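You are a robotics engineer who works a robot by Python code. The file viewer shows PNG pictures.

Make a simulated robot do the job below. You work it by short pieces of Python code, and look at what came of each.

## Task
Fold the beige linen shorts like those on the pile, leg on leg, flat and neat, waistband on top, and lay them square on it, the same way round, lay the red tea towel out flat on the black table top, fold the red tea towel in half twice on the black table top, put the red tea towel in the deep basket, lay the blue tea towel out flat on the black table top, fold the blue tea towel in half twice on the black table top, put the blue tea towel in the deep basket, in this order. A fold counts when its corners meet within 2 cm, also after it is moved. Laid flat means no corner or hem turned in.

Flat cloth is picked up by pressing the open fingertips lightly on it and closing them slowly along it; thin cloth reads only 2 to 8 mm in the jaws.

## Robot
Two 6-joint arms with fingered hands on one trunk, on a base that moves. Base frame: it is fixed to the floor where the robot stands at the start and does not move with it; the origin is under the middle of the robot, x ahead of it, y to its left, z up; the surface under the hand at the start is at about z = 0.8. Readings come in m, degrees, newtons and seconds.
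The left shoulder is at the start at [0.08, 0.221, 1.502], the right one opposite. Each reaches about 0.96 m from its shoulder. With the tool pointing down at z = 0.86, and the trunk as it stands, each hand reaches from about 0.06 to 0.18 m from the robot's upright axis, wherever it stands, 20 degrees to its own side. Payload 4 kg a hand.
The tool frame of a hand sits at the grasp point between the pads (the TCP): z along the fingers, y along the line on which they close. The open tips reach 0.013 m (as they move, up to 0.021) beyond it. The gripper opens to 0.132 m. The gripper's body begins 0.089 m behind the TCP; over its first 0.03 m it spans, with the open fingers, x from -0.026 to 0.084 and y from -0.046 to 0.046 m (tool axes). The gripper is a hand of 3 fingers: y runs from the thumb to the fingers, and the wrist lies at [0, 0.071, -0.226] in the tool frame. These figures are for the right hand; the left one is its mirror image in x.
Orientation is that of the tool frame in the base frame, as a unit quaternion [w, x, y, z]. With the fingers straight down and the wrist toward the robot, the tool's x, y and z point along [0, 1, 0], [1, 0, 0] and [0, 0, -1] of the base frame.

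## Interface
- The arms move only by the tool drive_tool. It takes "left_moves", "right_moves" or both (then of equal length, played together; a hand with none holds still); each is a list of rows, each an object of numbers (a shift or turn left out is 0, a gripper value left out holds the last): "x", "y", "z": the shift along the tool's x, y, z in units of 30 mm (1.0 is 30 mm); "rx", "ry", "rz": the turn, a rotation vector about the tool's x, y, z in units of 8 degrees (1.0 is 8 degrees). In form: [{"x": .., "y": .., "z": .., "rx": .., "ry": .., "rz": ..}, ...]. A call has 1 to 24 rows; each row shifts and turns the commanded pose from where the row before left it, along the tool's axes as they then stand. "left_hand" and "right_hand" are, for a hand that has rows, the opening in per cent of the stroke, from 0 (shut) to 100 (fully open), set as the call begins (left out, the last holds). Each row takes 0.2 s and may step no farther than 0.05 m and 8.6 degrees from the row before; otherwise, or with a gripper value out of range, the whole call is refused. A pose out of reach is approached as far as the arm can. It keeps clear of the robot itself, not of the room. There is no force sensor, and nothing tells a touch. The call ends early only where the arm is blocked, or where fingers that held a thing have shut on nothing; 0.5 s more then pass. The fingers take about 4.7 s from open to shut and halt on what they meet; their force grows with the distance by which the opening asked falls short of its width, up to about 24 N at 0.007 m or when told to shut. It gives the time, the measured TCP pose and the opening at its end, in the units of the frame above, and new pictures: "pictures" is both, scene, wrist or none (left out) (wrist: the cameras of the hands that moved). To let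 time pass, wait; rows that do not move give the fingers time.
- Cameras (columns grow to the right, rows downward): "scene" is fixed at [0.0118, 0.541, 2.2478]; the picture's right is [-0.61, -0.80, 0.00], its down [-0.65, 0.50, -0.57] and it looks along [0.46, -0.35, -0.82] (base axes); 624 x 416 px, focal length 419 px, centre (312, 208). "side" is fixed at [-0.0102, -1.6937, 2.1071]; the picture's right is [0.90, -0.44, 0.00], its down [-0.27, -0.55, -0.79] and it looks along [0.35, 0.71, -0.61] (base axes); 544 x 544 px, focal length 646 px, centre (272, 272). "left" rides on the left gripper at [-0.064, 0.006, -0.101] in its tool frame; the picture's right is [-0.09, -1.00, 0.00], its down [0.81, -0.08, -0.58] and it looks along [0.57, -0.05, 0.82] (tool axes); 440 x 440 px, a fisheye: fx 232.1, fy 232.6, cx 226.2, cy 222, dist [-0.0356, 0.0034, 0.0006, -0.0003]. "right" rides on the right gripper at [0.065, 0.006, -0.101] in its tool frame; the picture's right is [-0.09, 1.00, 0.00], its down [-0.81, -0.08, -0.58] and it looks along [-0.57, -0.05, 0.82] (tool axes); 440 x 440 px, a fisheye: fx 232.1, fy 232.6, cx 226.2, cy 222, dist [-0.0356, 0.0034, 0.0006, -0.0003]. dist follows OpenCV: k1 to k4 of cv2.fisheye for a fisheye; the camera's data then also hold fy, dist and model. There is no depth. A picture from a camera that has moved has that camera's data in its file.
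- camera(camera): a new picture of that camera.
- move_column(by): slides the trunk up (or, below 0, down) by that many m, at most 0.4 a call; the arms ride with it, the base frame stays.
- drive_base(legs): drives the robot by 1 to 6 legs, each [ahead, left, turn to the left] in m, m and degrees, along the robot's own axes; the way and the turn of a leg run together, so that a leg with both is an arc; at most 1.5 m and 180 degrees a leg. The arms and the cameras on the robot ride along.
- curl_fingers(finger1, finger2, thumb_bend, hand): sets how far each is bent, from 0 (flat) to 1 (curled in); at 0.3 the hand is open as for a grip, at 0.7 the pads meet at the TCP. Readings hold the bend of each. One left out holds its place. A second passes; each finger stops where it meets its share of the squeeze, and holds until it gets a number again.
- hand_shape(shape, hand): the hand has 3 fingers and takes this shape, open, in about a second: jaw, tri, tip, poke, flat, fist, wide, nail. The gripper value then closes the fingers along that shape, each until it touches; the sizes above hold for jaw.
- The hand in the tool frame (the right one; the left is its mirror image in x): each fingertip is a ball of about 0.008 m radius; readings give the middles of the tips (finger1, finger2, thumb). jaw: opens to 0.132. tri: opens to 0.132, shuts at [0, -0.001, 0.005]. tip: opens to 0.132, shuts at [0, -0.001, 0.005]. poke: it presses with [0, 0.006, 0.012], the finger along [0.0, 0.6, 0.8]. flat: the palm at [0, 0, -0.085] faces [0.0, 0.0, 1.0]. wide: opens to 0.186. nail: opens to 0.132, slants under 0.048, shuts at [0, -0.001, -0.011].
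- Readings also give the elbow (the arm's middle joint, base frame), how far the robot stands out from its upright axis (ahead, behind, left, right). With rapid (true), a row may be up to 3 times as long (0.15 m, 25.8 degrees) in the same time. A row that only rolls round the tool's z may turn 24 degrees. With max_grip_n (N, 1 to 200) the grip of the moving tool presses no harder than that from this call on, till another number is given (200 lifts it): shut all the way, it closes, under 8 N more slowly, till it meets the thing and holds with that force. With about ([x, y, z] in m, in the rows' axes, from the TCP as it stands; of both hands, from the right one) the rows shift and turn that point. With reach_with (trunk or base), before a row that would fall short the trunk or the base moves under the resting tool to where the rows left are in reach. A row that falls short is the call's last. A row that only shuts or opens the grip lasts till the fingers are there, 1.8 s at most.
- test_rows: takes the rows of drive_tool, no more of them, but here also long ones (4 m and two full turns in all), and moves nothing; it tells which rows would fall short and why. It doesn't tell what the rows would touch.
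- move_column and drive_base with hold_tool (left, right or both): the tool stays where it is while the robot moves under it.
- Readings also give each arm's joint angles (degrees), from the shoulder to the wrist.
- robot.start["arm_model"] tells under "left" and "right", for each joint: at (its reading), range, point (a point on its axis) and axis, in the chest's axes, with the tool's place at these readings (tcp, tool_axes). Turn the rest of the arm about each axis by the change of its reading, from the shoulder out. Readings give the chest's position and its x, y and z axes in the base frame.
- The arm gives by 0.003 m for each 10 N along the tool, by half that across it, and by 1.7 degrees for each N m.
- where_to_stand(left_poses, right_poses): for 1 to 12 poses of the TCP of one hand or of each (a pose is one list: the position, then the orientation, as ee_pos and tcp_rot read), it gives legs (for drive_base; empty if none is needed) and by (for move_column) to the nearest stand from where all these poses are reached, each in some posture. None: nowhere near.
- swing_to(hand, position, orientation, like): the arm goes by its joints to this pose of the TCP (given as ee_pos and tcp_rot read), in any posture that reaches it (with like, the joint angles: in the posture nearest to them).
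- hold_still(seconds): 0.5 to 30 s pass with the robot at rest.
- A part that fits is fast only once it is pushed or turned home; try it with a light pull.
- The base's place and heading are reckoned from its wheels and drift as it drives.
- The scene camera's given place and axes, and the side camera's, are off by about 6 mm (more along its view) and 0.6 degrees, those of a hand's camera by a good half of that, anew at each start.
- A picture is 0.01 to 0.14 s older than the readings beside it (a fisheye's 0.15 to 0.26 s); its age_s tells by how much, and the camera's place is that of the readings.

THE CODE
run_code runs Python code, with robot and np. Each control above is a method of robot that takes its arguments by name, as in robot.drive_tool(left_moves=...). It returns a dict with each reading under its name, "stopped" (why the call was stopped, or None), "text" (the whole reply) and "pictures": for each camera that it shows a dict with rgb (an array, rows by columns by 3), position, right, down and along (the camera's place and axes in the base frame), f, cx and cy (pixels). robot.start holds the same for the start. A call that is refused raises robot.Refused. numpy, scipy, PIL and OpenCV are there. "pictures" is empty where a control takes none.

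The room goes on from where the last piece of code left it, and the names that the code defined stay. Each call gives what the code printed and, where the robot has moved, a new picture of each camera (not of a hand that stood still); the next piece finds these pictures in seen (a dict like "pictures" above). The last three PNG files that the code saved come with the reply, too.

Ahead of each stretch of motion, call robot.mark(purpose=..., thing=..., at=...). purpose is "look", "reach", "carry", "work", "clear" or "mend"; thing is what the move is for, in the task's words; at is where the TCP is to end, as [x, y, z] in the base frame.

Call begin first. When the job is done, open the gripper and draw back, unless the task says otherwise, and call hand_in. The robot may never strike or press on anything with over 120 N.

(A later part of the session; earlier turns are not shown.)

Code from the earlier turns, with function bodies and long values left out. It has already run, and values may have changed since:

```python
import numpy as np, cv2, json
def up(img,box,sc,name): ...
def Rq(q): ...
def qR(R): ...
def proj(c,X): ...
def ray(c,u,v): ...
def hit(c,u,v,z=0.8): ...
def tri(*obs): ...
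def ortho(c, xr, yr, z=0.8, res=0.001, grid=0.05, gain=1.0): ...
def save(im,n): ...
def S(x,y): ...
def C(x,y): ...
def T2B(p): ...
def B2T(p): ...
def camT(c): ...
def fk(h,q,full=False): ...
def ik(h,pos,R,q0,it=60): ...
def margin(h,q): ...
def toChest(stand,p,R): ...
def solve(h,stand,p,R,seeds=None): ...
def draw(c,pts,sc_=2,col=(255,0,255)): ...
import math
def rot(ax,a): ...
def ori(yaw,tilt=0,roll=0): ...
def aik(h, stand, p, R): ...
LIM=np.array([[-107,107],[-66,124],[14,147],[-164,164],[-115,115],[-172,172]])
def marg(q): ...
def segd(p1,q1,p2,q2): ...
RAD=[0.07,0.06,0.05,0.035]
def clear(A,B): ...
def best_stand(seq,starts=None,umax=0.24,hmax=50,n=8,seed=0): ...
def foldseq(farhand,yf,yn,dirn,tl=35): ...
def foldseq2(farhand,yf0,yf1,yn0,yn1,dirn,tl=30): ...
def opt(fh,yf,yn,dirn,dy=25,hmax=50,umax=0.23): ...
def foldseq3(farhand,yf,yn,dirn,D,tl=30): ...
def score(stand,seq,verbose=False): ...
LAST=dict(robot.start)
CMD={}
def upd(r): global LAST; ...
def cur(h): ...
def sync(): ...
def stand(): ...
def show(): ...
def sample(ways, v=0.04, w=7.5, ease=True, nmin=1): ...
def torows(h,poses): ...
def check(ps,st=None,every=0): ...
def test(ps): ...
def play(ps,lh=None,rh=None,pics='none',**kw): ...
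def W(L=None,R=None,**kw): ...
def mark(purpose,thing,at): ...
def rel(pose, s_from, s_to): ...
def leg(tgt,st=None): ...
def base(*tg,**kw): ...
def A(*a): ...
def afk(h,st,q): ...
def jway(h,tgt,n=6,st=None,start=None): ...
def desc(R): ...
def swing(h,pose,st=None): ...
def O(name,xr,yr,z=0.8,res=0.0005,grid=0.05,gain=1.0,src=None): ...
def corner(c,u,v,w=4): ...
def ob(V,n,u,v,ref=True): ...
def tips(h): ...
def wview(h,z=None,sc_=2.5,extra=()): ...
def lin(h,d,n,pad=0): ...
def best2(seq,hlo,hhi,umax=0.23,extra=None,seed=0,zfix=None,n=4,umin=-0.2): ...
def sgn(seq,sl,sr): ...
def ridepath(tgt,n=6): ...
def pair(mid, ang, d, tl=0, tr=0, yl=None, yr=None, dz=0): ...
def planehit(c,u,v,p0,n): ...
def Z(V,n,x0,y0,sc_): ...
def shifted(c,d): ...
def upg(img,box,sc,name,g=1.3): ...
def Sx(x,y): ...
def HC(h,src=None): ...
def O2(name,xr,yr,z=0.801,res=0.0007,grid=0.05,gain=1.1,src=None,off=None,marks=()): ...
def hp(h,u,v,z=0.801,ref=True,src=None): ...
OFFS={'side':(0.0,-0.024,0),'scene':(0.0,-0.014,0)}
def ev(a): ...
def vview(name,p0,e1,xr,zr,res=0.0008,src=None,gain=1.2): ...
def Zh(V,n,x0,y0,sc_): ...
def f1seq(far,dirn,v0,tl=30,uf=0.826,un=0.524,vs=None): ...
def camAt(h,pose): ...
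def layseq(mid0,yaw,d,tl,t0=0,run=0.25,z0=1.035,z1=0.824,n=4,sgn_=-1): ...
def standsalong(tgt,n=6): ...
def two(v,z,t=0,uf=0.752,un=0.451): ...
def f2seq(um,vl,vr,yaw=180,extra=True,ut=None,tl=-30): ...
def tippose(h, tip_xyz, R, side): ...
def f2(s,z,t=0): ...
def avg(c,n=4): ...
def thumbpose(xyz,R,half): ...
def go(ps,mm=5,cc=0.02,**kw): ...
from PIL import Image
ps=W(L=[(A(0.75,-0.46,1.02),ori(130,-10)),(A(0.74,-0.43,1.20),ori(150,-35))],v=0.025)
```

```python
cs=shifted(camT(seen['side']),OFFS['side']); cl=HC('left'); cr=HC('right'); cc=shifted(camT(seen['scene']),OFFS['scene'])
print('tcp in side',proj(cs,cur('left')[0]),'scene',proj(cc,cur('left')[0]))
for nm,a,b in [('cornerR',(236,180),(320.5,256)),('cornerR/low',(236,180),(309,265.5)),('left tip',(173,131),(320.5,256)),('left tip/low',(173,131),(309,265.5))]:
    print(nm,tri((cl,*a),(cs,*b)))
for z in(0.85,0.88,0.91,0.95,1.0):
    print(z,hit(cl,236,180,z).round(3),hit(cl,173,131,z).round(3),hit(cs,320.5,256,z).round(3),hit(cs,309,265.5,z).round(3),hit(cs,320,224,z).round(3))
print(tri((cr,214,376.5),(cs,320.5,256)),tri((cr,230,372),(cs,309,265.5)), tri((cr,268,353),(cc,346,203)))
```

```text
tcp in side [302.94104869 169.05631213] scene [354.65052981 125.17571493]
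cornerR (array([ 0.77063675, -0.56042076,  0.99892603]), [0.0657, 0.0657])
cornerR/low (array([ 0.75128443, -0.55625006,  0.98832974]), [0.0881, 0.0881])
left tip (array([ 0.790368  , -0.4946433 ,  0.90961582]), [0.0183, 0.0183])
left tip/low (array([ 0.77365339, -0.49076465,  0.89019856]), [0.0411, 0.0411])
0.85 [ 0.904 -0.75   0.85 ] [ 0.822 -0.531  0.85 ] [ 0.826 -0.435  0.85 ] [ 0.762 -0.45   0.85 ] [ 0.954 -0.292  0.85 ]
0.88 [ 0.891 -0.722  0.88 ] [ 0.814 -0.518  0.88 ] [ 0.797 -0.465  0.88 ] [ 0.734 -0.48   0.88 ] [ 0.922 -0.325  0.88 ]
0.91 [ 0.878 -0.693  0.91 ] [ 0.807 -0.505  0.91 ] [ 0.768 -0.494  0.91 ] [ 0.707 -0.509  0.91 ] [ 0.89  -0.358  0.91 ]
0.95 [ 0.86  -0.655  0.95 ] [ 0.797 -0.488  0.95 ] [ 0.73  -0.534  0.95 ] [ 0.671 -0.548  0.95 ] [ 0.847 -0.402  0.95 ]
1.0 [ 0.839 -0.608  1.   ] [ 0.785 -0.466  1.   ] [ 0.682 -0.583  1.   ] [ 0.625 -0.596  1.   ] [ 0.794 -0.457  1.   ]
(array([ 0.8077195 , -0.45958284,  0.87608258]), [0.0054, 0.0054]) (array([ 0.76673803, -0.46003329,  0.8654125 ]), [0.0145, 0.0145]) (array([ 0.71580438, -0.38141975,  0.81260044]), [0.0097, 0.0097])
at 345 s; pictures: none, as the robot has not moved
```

```python
st=stand()
print(LIM)
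for z in (1.30,1.36):
  for yaw,t,r in [(60,20,-25),(45,30,-15),(45,40,-15),(30,45,0),(75,10,-40),(90,0,-45)]:
    q,pt=aik('left',st,A(0.75,-0.47,z),ori(yaw,t,r)); print('L',z,yaw,t,r,q.round(0),round(marg(q)))
for p in [(0.62,-0.66,1.03),(0.72,-0.52,1.02)]:
  for yaw,t,r in [(150,0,-70),(150,0,-55),(135,0,-70),(120,0,-70),(165,0,-60),(180,0,-60),(150,0,-90)]:
    q,pt=aik('right',st,A(*p),ori(yaw,t,r)); print('R',p,yaw,t,r,q.round(0),round(marg(q)),'elbow',pt[1].round(2),'wrist',pt[2].round(2))
```

```text
[[-107  107]
 [ -66  124]
 [  14  147]
 [-164  164]
 [-115  115]
 [-172  172]]
L 1.3 60 20 -25 [   9.   41.  107.   52. -143.   65.] -28
L 1.3 45 30 -15 [   5.   41.  108.   31. -151.   42.] -36
L 1.3 45 40 -15 [   3.   37.  115.   19. -146.   32.] -31
L 1.3 30 45 0 [  -2.   36.  116.   -2. -147.   12.] -32
L 1.3 75 10 -40 [  15.   35.  112.   65. -127.   75.] -12
L 1.3 90 0 -45 [  17.   29.  117.   65. -113.   85.] 2
L 1.36 60 20 -25 [   9.   49.  105.   60. -147.   74.] -32
L 1.36 45 30 -15 [   5.   49.  107.   39. -156.   50.] -41
L 1.36 45 40 -15 [   3.   45.  114.   24. -153.   37.] -38
L 1.36 30 45 0 [  -2.   44.  115.   -3. -154.   12.] -39
L 1.36 75 10 -40 [  15.   42.  111.   70. -130.   83.] -15
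L 1.36 90 0 -45 [  17.   37.  117.   69. -117.   94.] -2
R (0.62, -0.66, 1.03) 150 0 -70 [-52. -17. 109. -69. -53. -27.] 38 elbow [ 0.33 -1.13  1.13] wrist [ 0.45 -0.81  1.11]
R (0.62, -0.66, 1.03) 150 0 -55 [-51. -12. 114. -54. -64. -53.] 33 elbow [ 0.34 -1.1   1.13] wrist [ 0.47 -0.79  1.16]
R (0.62, -0.66, 1.03) 135 0 -70 [-61. -11. 104. -74. -76. -20.] 39 elbow [ 0.35 -1.1   1.13] wrist [ 0.42 -0.76  1.11]
R (0.62, -0.66, 1.03) 120 0 -70 [-66.  -3.  96. -75. -95. -15.] 20 elbow [ 0.36 -1.05  1.13] wrist [ 0.4  -0.71  1.11]
R (0.62, -0.66, 1.03) 165 0 -60 [-41. -17. 114. -40. -40. -66.] 33 elbow [ 0.32 -1.12  1.13] wrist [ 0.5  -0.83  1.14]
R (0.62, -0.66, 1.03) 180 0 -60 [ -30.  -15.  113.   -2.  -31. -108.] 34 elbow [ 0.32 -1.11  1.13] wrist [ 0.55 -0.86  1.14]
R (0.62, -0.66, 1.03) 150 0 -90 [-53. -17.  95. -99. -51.  15.] 49 elbow [ 0.33 -1.13  1.13] wrist [ 0.45 -0.82  1.03]
R (0.72, -0.52, 1.02) 150 0 -70 [-47.   9.  79. -70. -47. -26.] 60 elbow [ 0.4  -0.97  1.14] wrist [ 0.55 -0.67  1.1 ]
R (0.72, -0.52, 1.02) 150 0 -55 [-46.  13.  83. -53. -57. -51.] 58 elbow [ 0.41 -0.95  1.15] wrist [ 0.57 -0.65  1.15]
R (0.72, -0.52, 1.02) 135 0 -70 [-53.  15.  72. -75. -66. -17.] 49 elbow [ 0.4  -0.94  1.15] wrist [ 0.52 -0.62  1.1 ]
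R (0.72, -0.52, 1.02) 120 0 -70 [-57.  23.  60. -75. -84.  -7.] 31 elbow [ 0.41 -0.89  1.17] wrist [ 0.5  -0.57  1.1 ]
R (0.72, -0.52, 1.02) 165 0 -60 [-40.  10.  85. -41. -37. -65.] 62 elbow [ 0.41 -0.98  1.14] wrist [ 0.6  -0.69  1.13]
R (0.72, -0.52, 1.02) 180 0 -60 [ -33.   11.   83.   -8.  -27. -102.] 64 elbow [ 0.43 -0.98  1.14] wrist [ 0.65 -0.72  1.13]
R (0.72, -0.52, 1.02) 150 0 -90 [ -47.   10.   65. -105.  -45.   21.] 51 elbow [ 0.4  -0.97  1.14] wrist [ 0.55 -0.68  1.02]
at 345 s; pictures: none, as the robot has not moved
```

```python
ps=W(L=[(A(0.72,-0.44,1.25),ori(100,-5,-45))],R=[(A(0.72,-0.63,0.96),ori(180,0,-50))],v=0.025,w=5)
print(check(ps,every=4))
mark('mend','red tea towel',A(0.72,-0.63,0.96))
go(ps,rh=22)
upd(robot.hold_still(seconds=0.8))
for c in ['scene','side','left','right']: avg(c,3)
show()
up(seen['side']['rgb'],(255,140,365,280),7,'sd.png')
up(seen['left']['rgb'],(0,0,440,440),2,'l.png')
up(np.clip(seen['right']['rgb']*1.3,0,255).astype(np.uint8),(0,0,440,440),2,'r.png')
```

```text
0 {'left': [24.0, 21.0, 107.0, 66.0, -86.0, 129.0], 'right': [-37.0, -5.0, 101.0, -37.0, -83.0, -106.0]} 0.198
4 {'left': [23.0, 21.0, 111.0, 67.0, -93.0, 115.0], 'right': [-33.0, -4.0, 103.0, -28.0, -68.0, -107.0]} 0.218
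8 {'left': [22.0, 21.0, 116.0, 66.0, -99.0, 101.0], 'right': [-29.0, -3.0, 99.0, -17.0, -50.0, -110.0]} 0.242
12 {'left': [22.0, 20.0, 120.0, 64.0, -106.0, 86.0], 'right': [-25.0, 1.0, 92.0, -1.0, -33.0, -118.0]} 0.265
13 {'left': [22.0, 20.0, 120.0, 64.0, -106.0, 85.0], 'right': [-25.0, 1.0, 91.0, 1.0, -32.0, -120.0]} 0.266
rows 14 margin (8.9, 'left', 13, [22.0, 20.0, 120.0, 64.0, -106.0, 85.0]) clear (0.198, 0) jump 5 minj4 91
(8.9, 0.198, np.float64(4.622930644058371))
rows 14 margin (8.9, 'left', 13, [22.0, 20.0, 120.0, 64.0, -106.0, 85.0]) clear (0.198, 0) jump 5 minj4 91
t 349.2 stand [0.213, -0.879, 17.1, 1.502]
left [0.7196, -0.4399, 1.2504] (105.3, -10.4, -44.1) cmd-meas [0.4, -0.1, -0.4] w 0.0 bend [0.71, 0.71, 0.7] q [21.1, 20.3, 0.0, 120.4, 64.1, -106.1, 86.0]
right [0.7208, -0.6299, 0.9594] (179.8, -0.3, -49.6) cmd-meas [-0.8, -0.1, 0.6] w 0.029 bend [0.61, 0.61, 0.61] q [-24.3, 1.6, 0.0, 91.0, 0.4, -32.2, -119.3]
at 351 s; pictures: scene, right, left, side, sd.png, l.png, r.png
```

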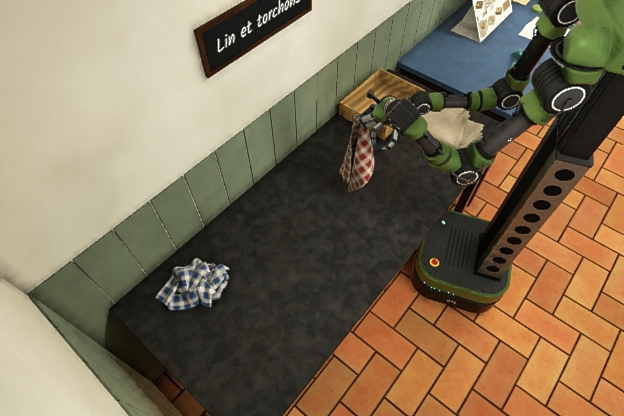

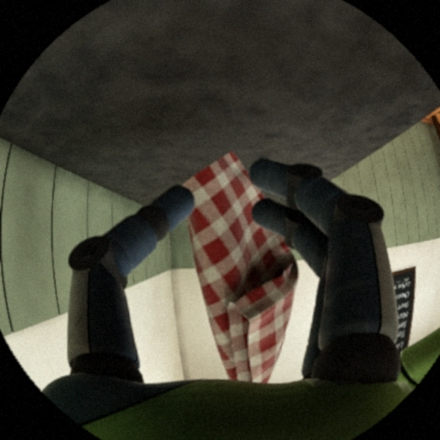

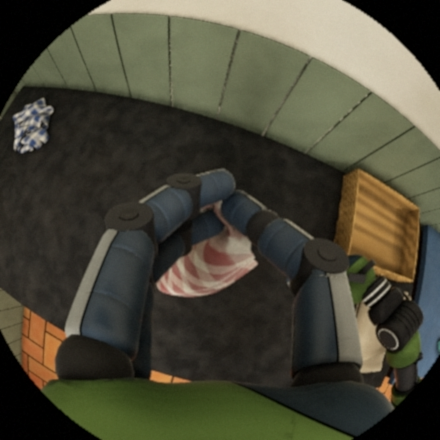

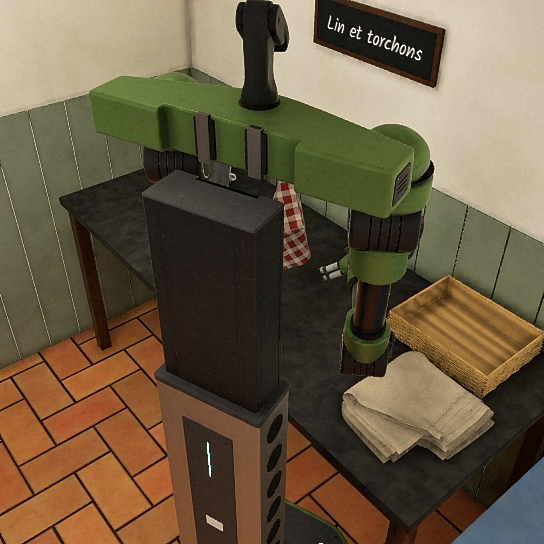

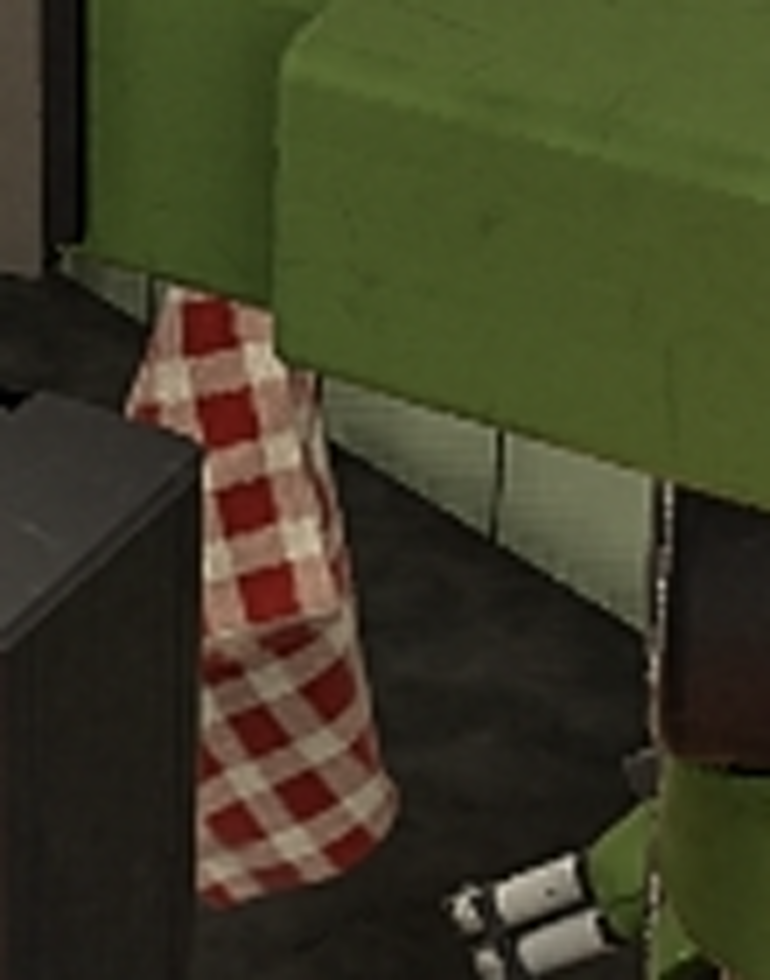

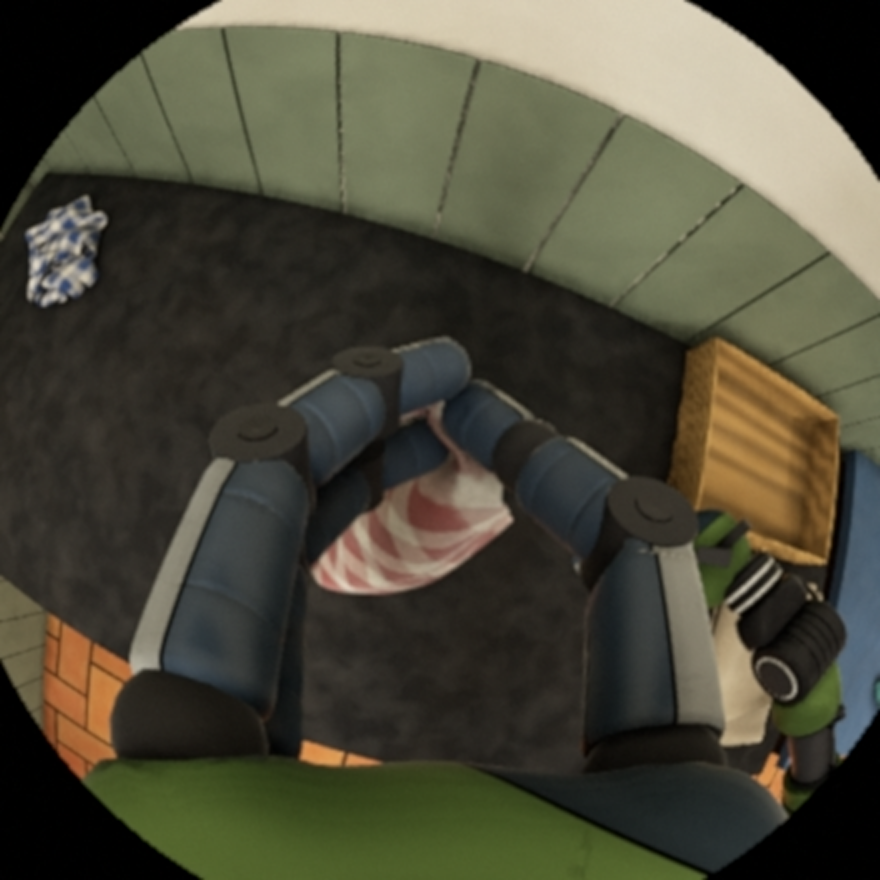

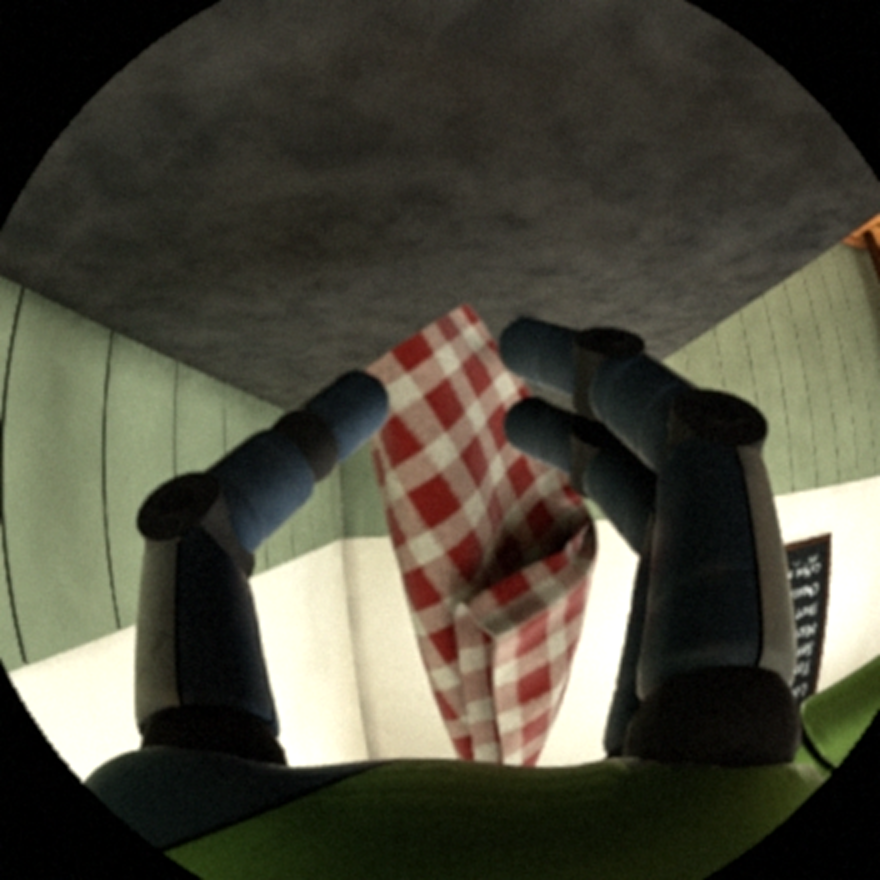

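```python
avg('scene',8); avg('right',8)
up(seen['scene']['rgb'],(325,110,395,200),12,'s.png')
up(np.clip(np.rot90(seen['right']['rgb'],2)*1.4,0,255).astype(np.uint8),(120,50,280,300),4,'r.png')
```

```text
at 352 s; pictures: s.png, r.png
```

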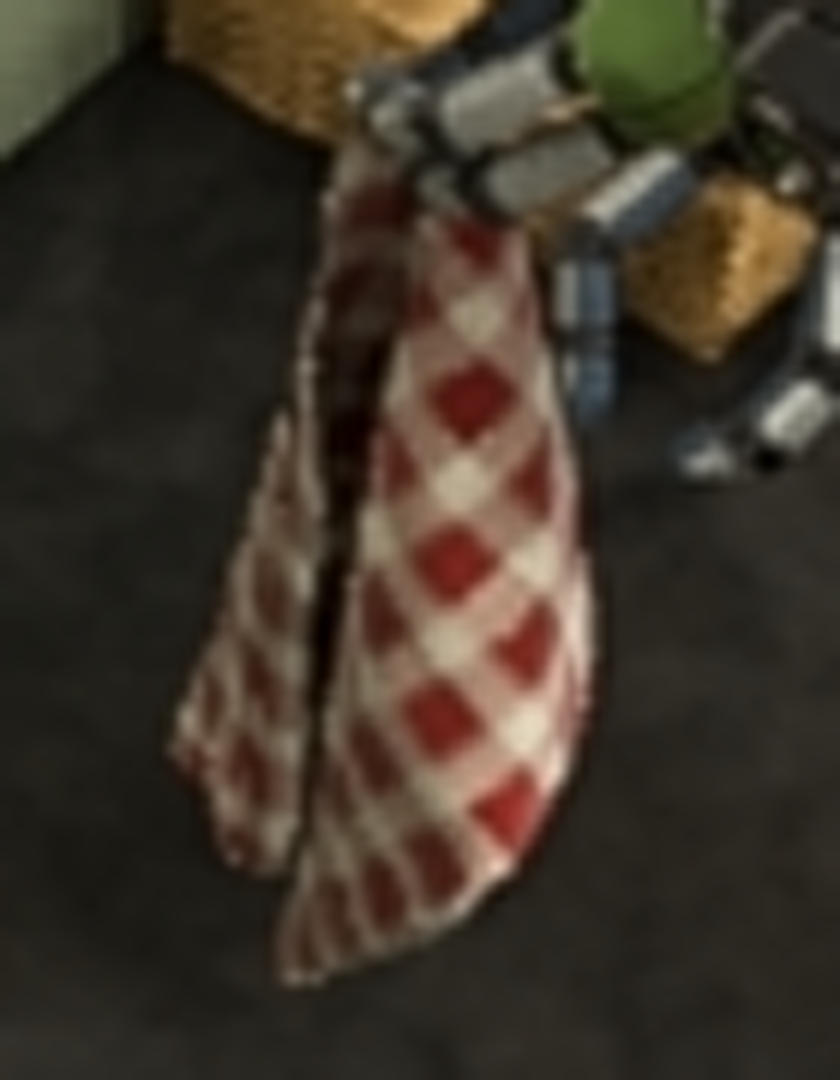

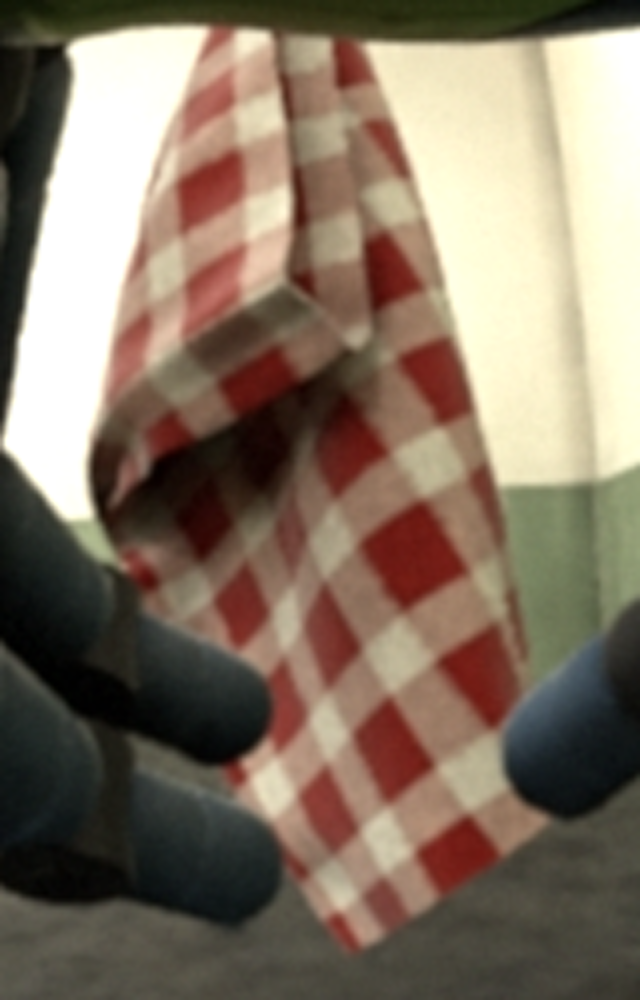

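```python
cs=shifted(camT(seen['side']),OFFS['side']); cl=HC('left'); cr=HC('right'); cc=shifted(camT(seen['scene']),OFFS['scene'])
un=lambda x,y:(439-(120+x/4),439-(50+y/4))
sd=lambda x,y:(255+x/7,140+y/7)
print('outer end',tri((cr,*un(290,280)),(cs,*sd(335,615))))
print('inner end',tri((cr,*un(360,350)),(cs,*sd(355,600))))
print('outer up',tri((cr,*un(278,70)),(cs,*sd(285,400))))
print('crease left',tri((cr,*un(165,355)),(cs,*sd(230,640))))
cr1=cr; r1=seen['right']['rgb'].copy()
st=stand()
for p in [(0.72,-0.57,1.16),(0.70,-0.49,1.17)]:
  for yaw,t,r in [(180,0,-80),(180,0,-65),(165,0,-75),(200,0,-75),(200,0,-60),(215,0,-65),(200,0,-90)]:
    q,pt=aik('right',st,A(*p),ori(yaw,t,r)); ql,ptl=aik('left',st,*CMD['left']); print('R',p,yaw,t,r,q.round(0),round(marg(q)),'wrist',pt[2].round(2),'clr',round(clear(ptl,pt),3))
print(RAD)
```

```text
outer end (array([ 0.70091219, -0.49783025,  1.05798728]), [0.0151, 0.0151])
inner end (array([ 0.72365764, -0.48034353,  1.04349994]), [0.0106, 0.0106])
outer up (array([ 0.69914111, -0.46788054,  1.14839319]), [0.0163, 0.0163])
crease left (array([ 0.66313775, -0.47010433,  1.04717976]), [0.0135, 0.0135])
R (0.72, -0.57, 1.16) 180 0 -80 [ -26.    3.  104.   16.  -26. -112.] 43 wrist [ 0.65 -0.79  1.2 ] clr 0.088
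R (0.72, -0.57, 1.16) 180 0 -65 [ -28.    8.  109.    4.  -45. -110.] 38 wrist [ 0.65 -0.78  1.26] clr 0.088
R (0.72, -0.57, 1.16) 165 0 -75 [-35.   2. 109. -29. -37. -72.] 38 wrist [ 0.6  -0.76  1.22] clr 0.088
R (0.72, -0.57, 1.16) 200 0 -75 [ -19.   13.   96.   51.  -45. -149.] 23 wrist [ 0.73 -0.8   1.22] clr 0.088
R (0.72, -0.57, 1.16) 200 0 -60 [ -21.   16.  100.   32.  -56. -141.] 31 wrist [ 0.72 -0.78  1.27] clr 0.088
R (0.72, -0.57, 1.16) 215 0 -65 [ -17.   22.   88.   54.  -62. -160.] 12 wrist [ 0.78 -0.78  1.26] clr 0.088
R (0.72, -0.57, 1.16) 200 0 -90 [ -18.   11.   88.   78.  -37. -165.] 7 wrist [ 0.73 -0.81  1.16] clr 0.088
R (0.7, -0.49, 1.17) 180 0 -80 [-35.  11.  97.  -6. -25. -91.] 50 wrist [ 0.63 -0.71  1.21] clr 0.026
R (0.7, -0.49, 1.17) 180 0 -65 [-37.  15. 100.  -8. -45. -99.] 47 wrist [ 0.63 -0.7   1.27] clr 0.026
R (0.7, -0.49, 1.17) 165 0 -75 [-43.  11. 100. -41. -41. -61.] 47 wrist [ 0.58 -0.68  1.23] clr 0.026
R (0.7, -0.49, 1.17) 200 0 -75 [ -27.   18.   89.   42.  -38. -140.] 32 wrist [ 0.71 -0.72  1.23] clr 0.026
R (0.7, -0.49, 1.17) 200 0 -60 [ -30.   22.   93.   23.  -51. -133.] 39 wrist [ 0.7  -0.7   1.28] clr 0.026
R (0.7, -0.49, 1.17) 215 0 -65 [ -25.   28.   81.   49.  -55. -155.] 17 wrist [ 0.76 -0.7   1.27] clr 0.026
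R (0.7, -0.49, 1.17) 200 0 -90 [ -27.   17.   82.   74.  -28. -162.] 10 wrist [ 0.71 -0.73  1.17] clr 0.026
[0.07, 0.06, 0.05, 0.035]
at 352 s; pictures: none, as the robot has not moved
```

```python
ps=W(R=[(A(0.735,-0.56,1.15),ori(195,0,-68))],v=0.025,w=5)
mark('mend','red tea towel',A(0.735,-0.56,1.15))
go(ps)
upd(robot.hold_still(seconds=0.5))
avg('right',6); show()
up(np.clip(np.rot90(seen['right']['rgb'],2)*1.3,0,255).astype(np.uint8),(110,50,330,420),3,'r.png')
```

```text
rows 10 margin (32.9, 'right', 9, [-21.0, 14.0, 96.0, 35.0, -45.0, -139.0]) clear (0.087, 9) jump 5 minj4 91
t 355.6 stand [0.213, -0.879, 17.1, 1.502]
left [0.7195, -0.4397, 1.2504] (105.3, -10.4, -44.1) cmd-meas [0.5, -0.3, -0.4] w 0.0 bend [0.71, 0.71, 0.7] q [21.2, 20.3, 0.0, 120.5, 64.1, -106.1, 86.0]
right [0.7361, -0.5593, 1.1491] (-165.0, -0.6, -67.9) cmd-meas [-1.1, -0.7, 0.9] w 0.029 bend [0.61, 0.61, 0.61] q [-20.4, 14.0, 0.0, 97.0, 34.8, -44.8, -138.5]
at 356 s; pictures: scene, right, side, r.png
```

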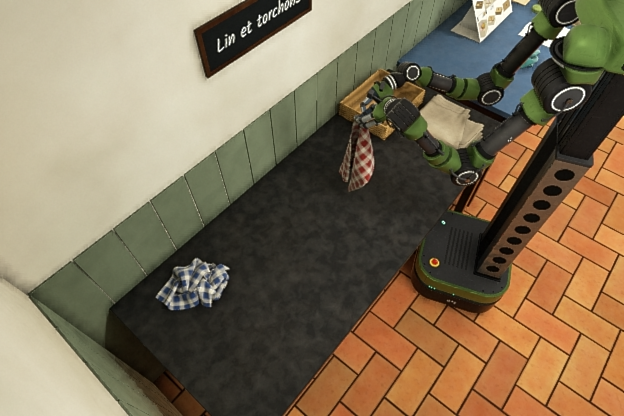

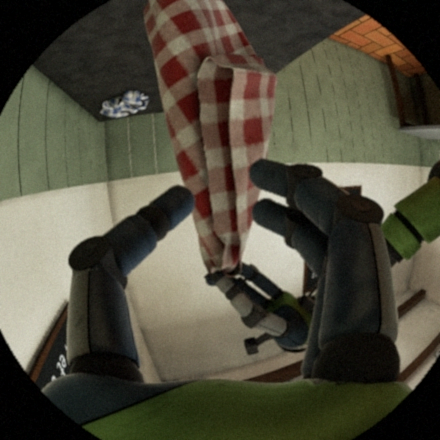

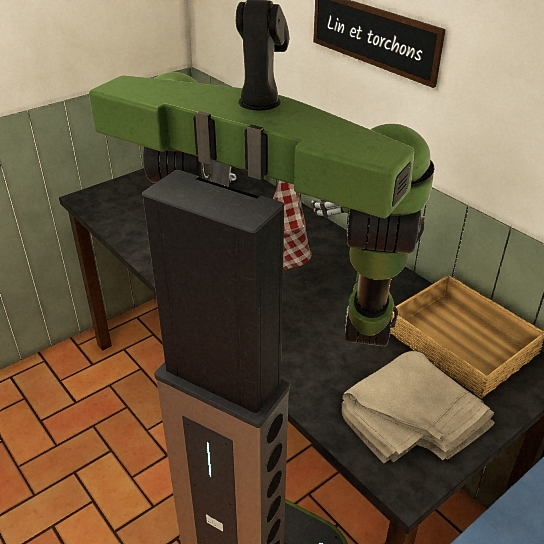

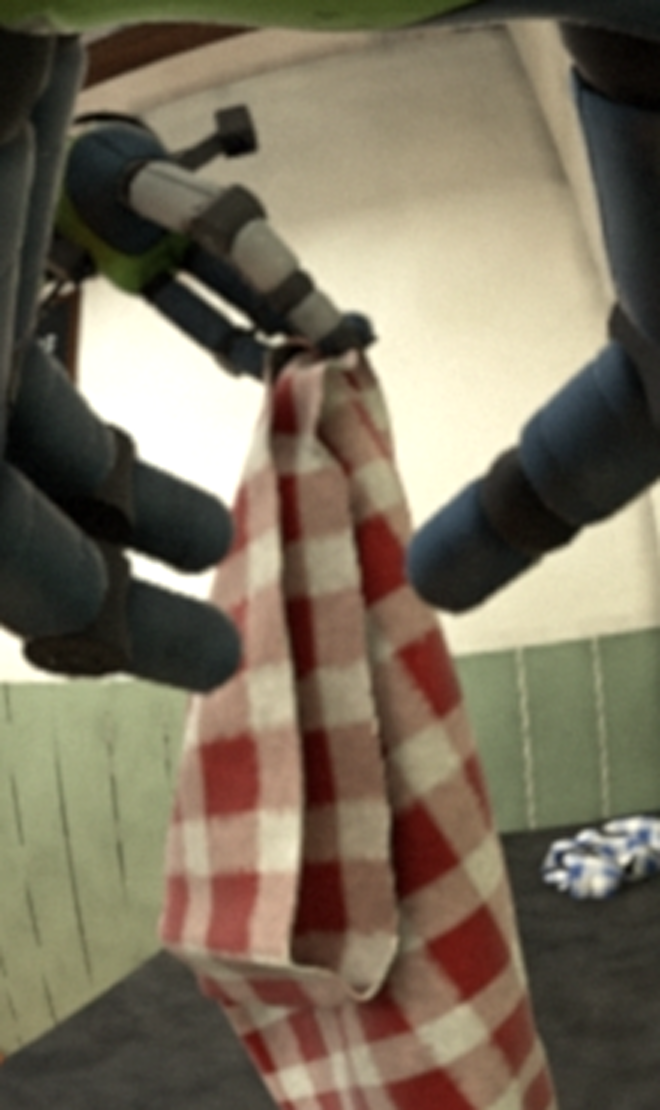

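```python
cr2=HC('right')
un2=lambda x,y:(439-(110+x/3),439-(50+y/3))
for nm,a,b in [('in bottom',(375,995),(360,350)),('in w2',(390,835),(362,232)),('in w3',(375,695),(347,130)),('in w4',(359,562),(333,45)),('out bottom',(292,965),(290,280)),('out w2',(300,838),(292,208)),('out w3',(293,695),(283,110)),
   ('out red a',(232,772),(205,190)),('in red',(318,765),(312,180)),('back red',(428,675),(378,150)),('back white',(430,762),(388,203))]:
    X,r=tri((cr2,*un2(*a)),(cr1,*un(*b))); print(nm,X.round(3),r)
print(tips('right')); print(tips('left'))
p=proj(cr2,cur('left')[0]); print(((439-p[0])-110)*3,((439-p[1])-50)*3)
```

```text
in bottom [ 0.731 -0.511  1.042] [0.0009, 0.0009]
in w2 [ 0.735 -0.493  1.083] [0.001, 0.001]
in w3 [ 0.734 -0.488  1.122] [0.0011, 0.0011]
in w4 [ 0.732 -0.483  1.159] [0.0013, 0.0013]
out bottom [ 0.714 -0.525  1.058] [0.0011, 0.0011]
out w2 [ 0.715 -0.506  1.087] [0.0004, 0.0004]
out w3 [ 0.714 -0.499  1.124] [0.0008, 0.0008]
out red a [ 0.691 -0.489  1.102] [0.0018, 0.0018]
in red [ 0.72  -0.492  1.103] [0.0014, 0.0014]
back red [ 0.746 -0.465  1.125] [0.0022, 0.0022]
back white [ 0.746 -0.476  1.1  ] [0.0014, 0.0014]
[[ 0.71542786 -0.56476769  1.13556836]
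 [ 0.71153438 -0.5560006   1.15784007]
 [ 0.75726194 -0.54973575  1.14733144]]
[[ 0.73131691 -0.43384091  1.25392279]
 [ 0.71387721 -0.43496967  1.23809646]
 [ 0.72303792 -0.44594197  1.24831899]]
315.72783239630314 339.94777722345054
at 356 s; pictures: none, as the robot has not moved
```

```python
pL,RL=CMD['left']
def rz(a): a=math.radians(a); return np.array([[math.cos(a),-math.sin(a),0],[math.sin(a),math.cos(a),0],[0,0,1]])
for dp in [(0,0,0),(0,0,-0.03),(-0.03,0.05,-0.03),(0,0.06,-0.03)]:
  for a in (-15,-25,-35):
    q,ptl=aik('left',st,pL+A(*dp),rz(a)@RL); print('L',dp,a,q.round(0),round(marg(q)))
for p in [(0.725,-0.48,1.14),(0.70,-0.43,1.14)]:
  for yaw,t,r in [(215,0,-65),(225,0,-65),(225,0,-55),(235,0,-55)]:
    q,pt=aik('right',st,A(*p),ori(yaw,t,r)); print('R',p,yaw,t,r,q.round(0),round(marg(q)),'wrist',pt[2].round(2))
```

```text
L (0, 0, 0) -15 [  24.   25.  112.   74. -116.   77.] -1
L (0, 0, 0) -25 [  25.   28.  105.   79. -122.   72.] -7
L (0, 0, 0) -35 [  25.   32.   98.   83. -129.   67.] -14
L (0, 0, -0.03) -15 [  24.   22.  110.   72. -114.   72.] 1
L (0, 0, -0.03) -25 [  25.   26.  104.   76. -122.   67.] -7
L (0, 0, -0.03) -35 [  25.   30.   97.   79. -129.   61.] -14
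L (-0.03, 0.05, -0.03) -15 [  31.   24.  107.   75. -119.   69.] -4
L (-0.03, 0.05, -0.03) -25 [  32.   28.  100.   79. -126.   64.] -11
L (-0.03, 0.05, -0.03) -35 [  31.   32.   93.   81. -133.   58.] -18
L (0, 0.06, -0.03) -15 [  29.   27.  101.   73. -117.   67.] -2
L (0, 0.06, -0.03) -25 [  30.   31.   94.   76. -124.   61.] -9
L (0, 0.06, -0.03) -35 [  30.   36.   86.   78. -132.   55.] -17
R (0.725, -0.48, 1.14) 215 0 -65 [ -24.   31.   70.   54.  -51. -163.] 9 wrist [ 0.78 -0.69  1.24]
R (0.725, -0.48, 1.14) 225 0 -65 [ -23.   38.   58.   63.  -58. -175.] -3 wrist [ 0.82 -0.67  1.24]
R (0.725, -0.48, 1.14) 225 0 -55 [ -25.   38.   64.   50.  -60. -171.] 1 wrist [ 0.81 -0.66  1.27]
R (0.725, -0.48, 1.14) 235 0 -55 [-24.  45.  51.  57. -65. 177.] -5 wrist [ 0.84 -0.64  1.27]
R (0.7, -0.43, 1.14) 215 0 -65 [ -30.   34.   65.   51.  -45. -161.] 11 wrist [ 0.76 -0.64  1.24]
R (0.7, -0.43, 1.14) 225 0 -65 [ -28.   41.   52.   62.  -52. -176.] -4 wrist [ 0.8  -0.62  1.24]
R (0.7, -0.43, 1.14) 225 0 -55 [ -30.   42.   58.   48.  -55. -169.] 3 wrist [ 0.78 -0.61  1.27]
R (0.7, -0.43, 1.14) 235 0 -55 [-29.  50.  43.  57. -59. 176.] -4 wrist [ 0.81 -0.59  1.27]
at 356 s; pictures: none, as the robot has not moved
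```

```python
avg('right',16); avg('left',10)
g=lambda im,k:np.clip(255*(im/255.)**k,0,255).astype(np.uint8)
im=g(np.rot90(seen['right']['rgb'],2),0.7)
up(im,(175,135,255,235),11,'r.png')
up(g(seen['left']['rgb'],0.7),(170,160,280,280),8,'l.png')
for t in tips('left'):
    p=proj(cr2,t); print(((439-p[0])-175)*11,((439-p[1])-135)*11)
print(LAST['left_fingertips'])
```

```text
560.1231136276538 286.9462581062928
410.1933860291757 444.39715100877396
465.7321714648678 298.28266859364453
[[-0.0117, 0.0034, 0.0062], [0.0116, 0.0068, 0.005], [0.0002, -0.0065, 0.0036]]
at 356 s; pictures: r.png, l.png
```

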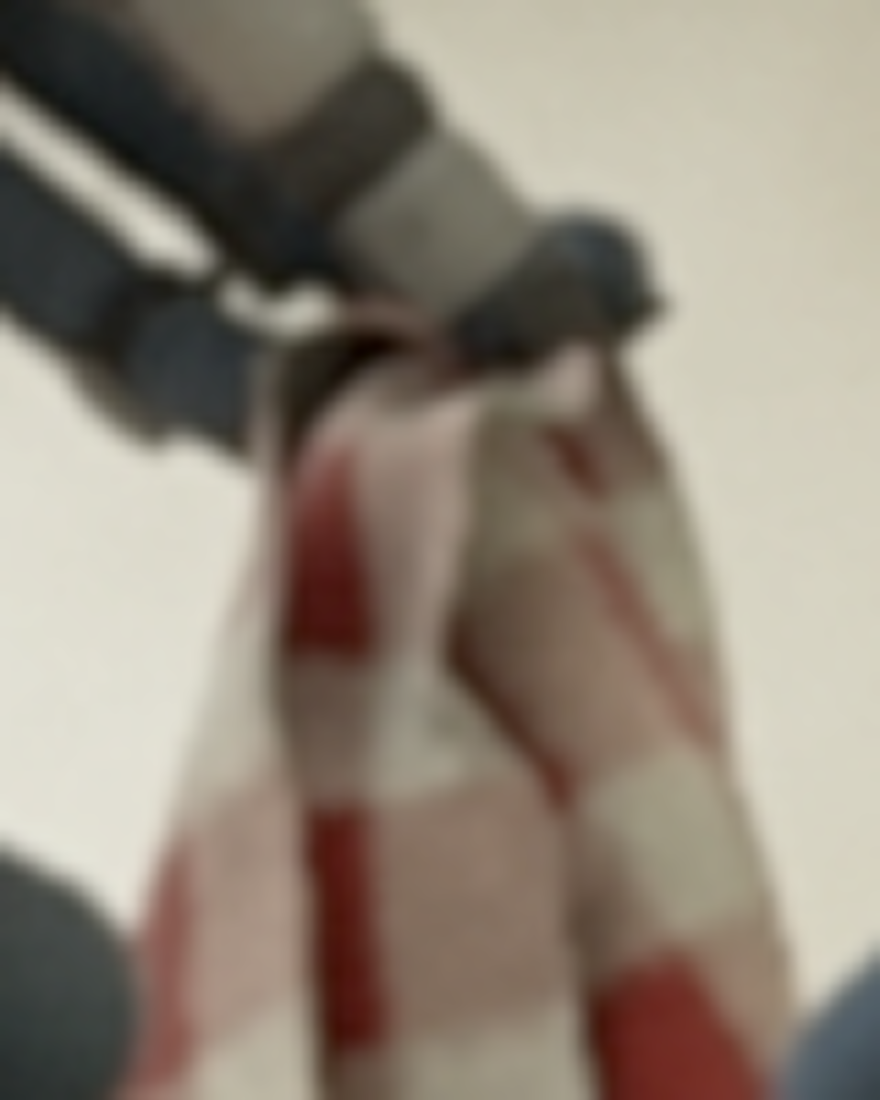

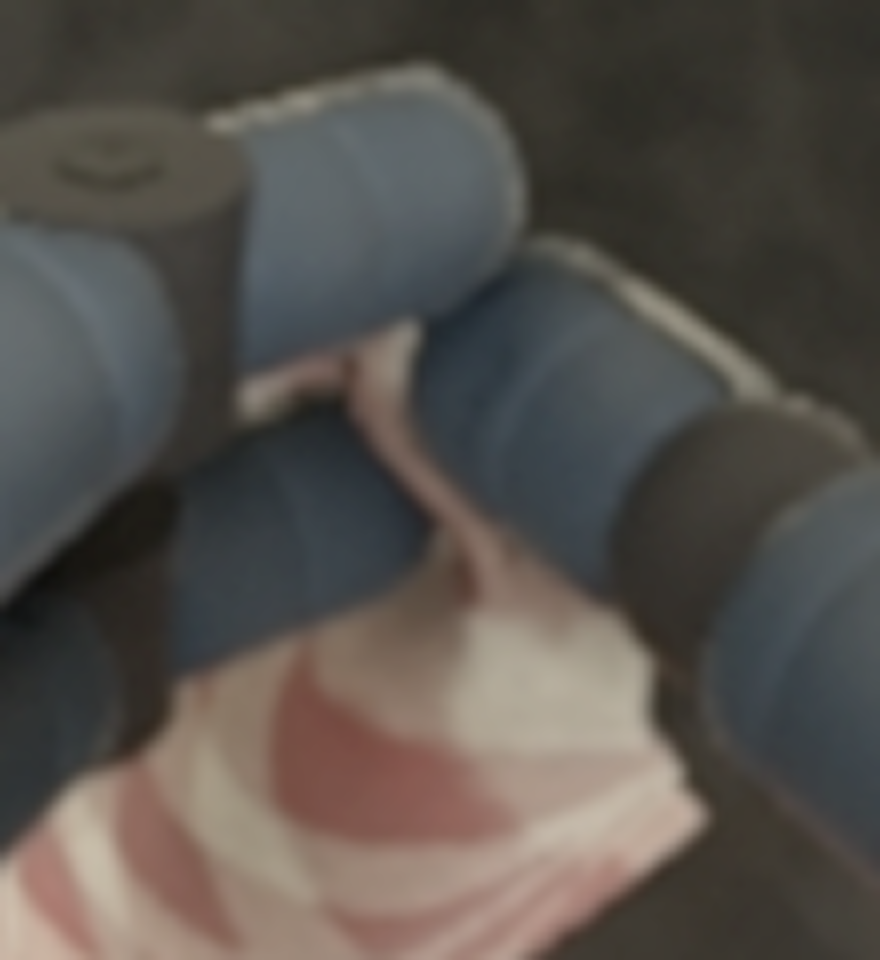

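```python
un3=lambda x,y:(439-(175+x/11),439-(135+y/11))
def atv(c,px,v):
    d=ray(c,*px); return c['position']+d*(v-c['position'][1])/d[1]
for nm,p,v in [('corner',(480,400),-0.462),('edge1',(450,620),-0.462),('edge2',(565,810),-0.478),('outer',(275,620),-0.475),('outer2',(295,810),-0.483),('hem',(700,560),-0.435)]:
    print(nm,atv(cr2,un3(*p),v).round(3))
ps=W(R=[(A(0.745,-0.515,1.195),ori(205,0,-70))],v=0.02,w=4)
mark('mend','red tea towel',A(0.745,-0.515,1.195))
go(ps,rh=14)
upd(robot.hold_still(seconds=0.5))
avg('right',10); show(); cr3=HC('right')
up(g(np.rot90(seen['right']['rgb'],2),0.7),(140,140,300,340),5,'r.png')
```

```text
corner [ 0.726 -0.462  1.229]
edge1 [ 0.721 -0.462  1.208]
edge2 [ 0.732 -0.478  1.185]
outer [ 0.708 -0.475  1.206]
outer2 [ 0.711 -0.483  1.187]
hem [ 0.742 -0.435  1.221]
rows 5 margin (24.6, 'right', 4, [-21.0, 25.0, 86.0, 46.0, -50.0, -147.0]) clear (0.026, 4) jump 3 minj4 86
t 357.6 stand [0.213, -0.879, 17.1, 1.502]
left [0.7196, -0.44, 1.2501] (105.3, -10.4, -44.1) cmd-meas [0.4, -0.0, -0.1] w 0.0 bend [0.71, 0.71, 0.7] q [21.1, 20.2, 0.0, 120.5, 64.1, -106.1, 86.0]
right [0.7459, -0.5141, 1.1942] (-156.2, 2.7, -69.7) cmd-meas [-0.9, -0.9, 0.8] w 0.0187 bend [0.64, 0.65, 0.64] q [-20.9, 25.4, 0.0, 86.9, 45.1, -50.6, -146.0]
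at 358 s; pictures: scene, right, side, r.png
```

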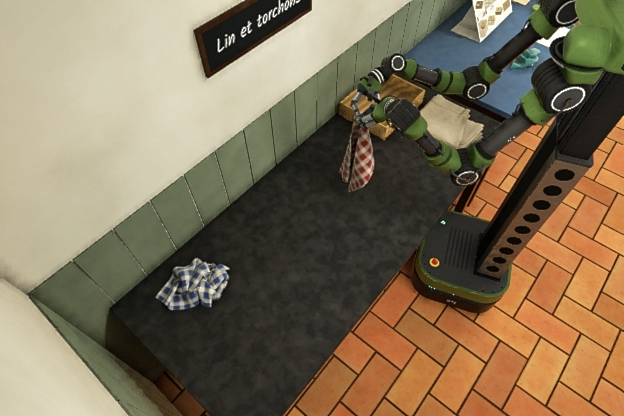

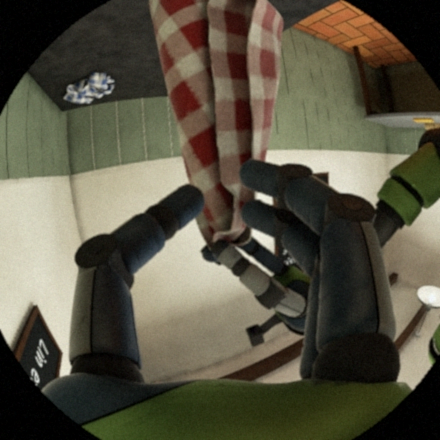

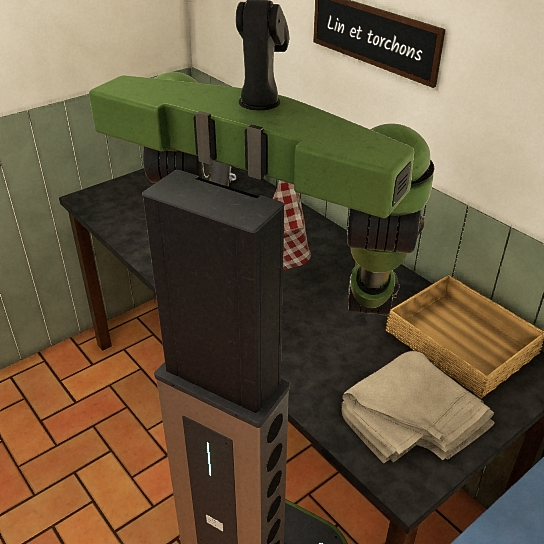

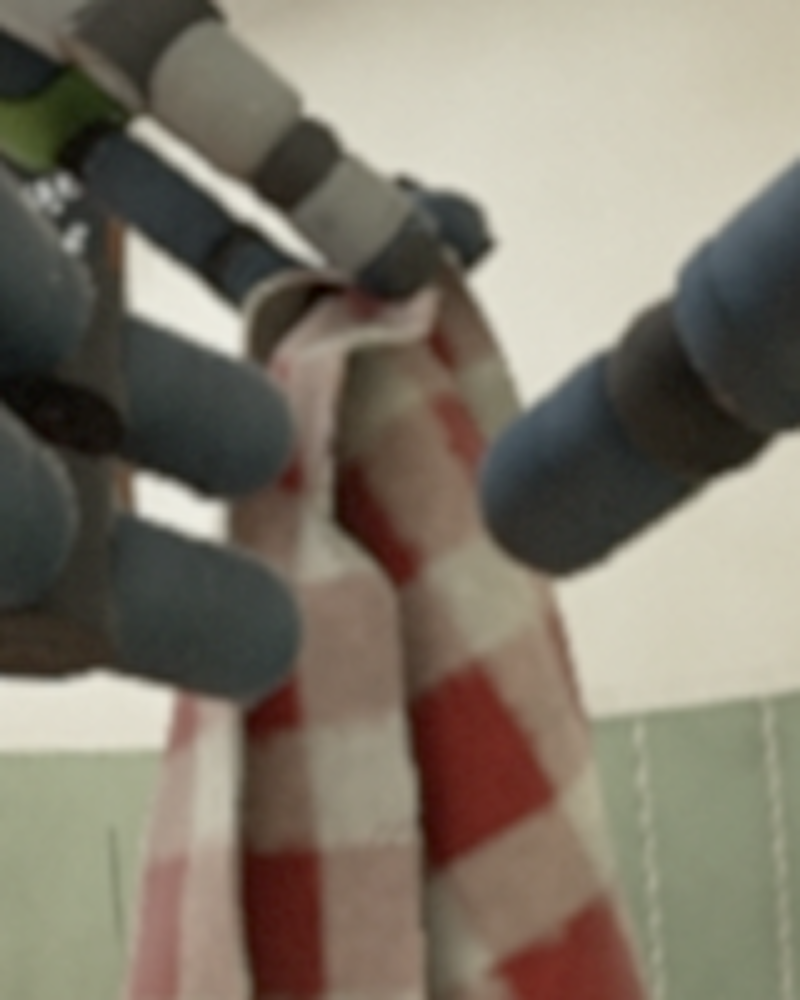

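```python
un4=lambda x,y:(439-(140+x/5),439-(140+y/5))
pR,RR=cur('right')
for nm,a,b in [('kink',(335,520),(450,650)),('corner',(350,345),(480,400)),('edge',(395,585),(560,800)),('hem',(435,295),(590,355)),('outer top',(245,315),(265,360)),('back red top',(478,660),(685,950)),('in red',(322,850),None)]:
    if b is None: continue
    X,r=tri((cr3,*un4(*a)),(cr2,*un3(*b))); print(nm,X.round(3),r,'tool',(RR.T@(X-pR)).round(3))
for nm,a,b in [('in w4',(418,775),(359,562)),('out w4',(245,765),(283,560)),('in red4',(322,850),(312,598))]:
    X,r=tri((cr3,*un4(*a)),(cr2,*un2(*b))); print(nm,X.round(3),r,'tool',(RR.T@(X-pR)).round(3))
print([ (RR.T@(t-pR)).round(3) for t in tips('left')])
print(cr2['position'],cr3['position'])
```

```text
kink [ 0.725 -0.48   1.198] [0.0016, 0.0016] tool [-0.017  0.005  0.036]
corner [ 0.728 -0.474  1.223] [0.0006, 0.0006] tool [-0.042 -0.     0.031]
edge [ 0.731 -0.472  1.188] [0.0001, 0.0001] tool [-0.009 -0.004  0.044]
hem [ 0.736 -0.456  1.235] [0.0005, 0.0005] tool [-0.058 -0.015  0.04 ]
outer top [ 0.707 -0.466  1.235] [0.0006, 0.0006] tool [-0.059  0.015  0.042]
back red top [ 0.739 -0.461  1.176] [0.0001, 0.0001] tool [-0.001 -0.016  0.054]
in w4 [ 0.731 -0.471  1.16 ] [0.0001, 0.0001] tool [ 0.016 -0.005  0.055]
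out w4 [ 0.709 -0.479  1.163] [0.0011, 0.0011] tool [0.013 0.018 0.055]
in red4 [ 0.717 -0.474  1.151] [0.0001, 0.0001] tool [0.024 0.009 0.061]
[array([-0.083, -0.02 ,  0.053]), array([-0.07 , -0.004,  0.065]), array([-0.075, -0.007,  0.048])]
[ 0.7593613  -0.6756573   1.13160753] [ 0.78834124 -0.62412445  1.17278173]
at 358 s; pictures: none, as the robot has not moved
```

```python
pR,RR=cur('right'); Rc=CMD['right'][1]
d=RR@A(-0.024,-0.001,0.040); p0=CMD['right'][0]
ps={'right':[(p0+RR@A(-0.012,-0.001,0.005),Rc),(p0+RR@A(-0.022,-0.001,0.014),Rc),(p0+RR@A(-0.024,-0.001,0.025),Rc),(p0+RR@A(-0.024,-0.001,0.034),Rc),(p0+d,Rc)]}
mark('mend','red tea towel',p0+d)
go(ps,cc=-0.05,rh=10)
avg('right',10); show(); cr4=HC('right')
up(g(np.rot90(seen['right']['rgb'],2),0.7),(140,140,300,340),5,'r.png')
```

```text
rows 5 margin (26.4, 'right', 0, [-22.0, 26.0, 86.0, 45.0, -50.0, -146.0]) clear (-0.013, 4) jump 2 minj4 83
t 359.0 stand [0.213, -0.879, 17.1, 1.502]
left [0.7195, -0.4397, 1.25] (105.3, -10.4, -44.1) cmd-meas [0.5, -0.3, 0.0] w 0.0 bend [0.71, 0.71, 0.7] q [21.1, 20.2, 0.0, 120.6, 64.1, -106.1, 86.0]
right [0.7281, -0.4721, 1.2025] (-156.2, 2.7, -69.7) cmd-meas [-1.2, -0.8, 1.2] w 0.0134 bend [0.66, 0.66, 0.66] q [-25.6, 27.8, 0.0, 84.4, 40.6, -47.7, -141.9]
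at 360 s; pictures: scene, right, side, r.png
```

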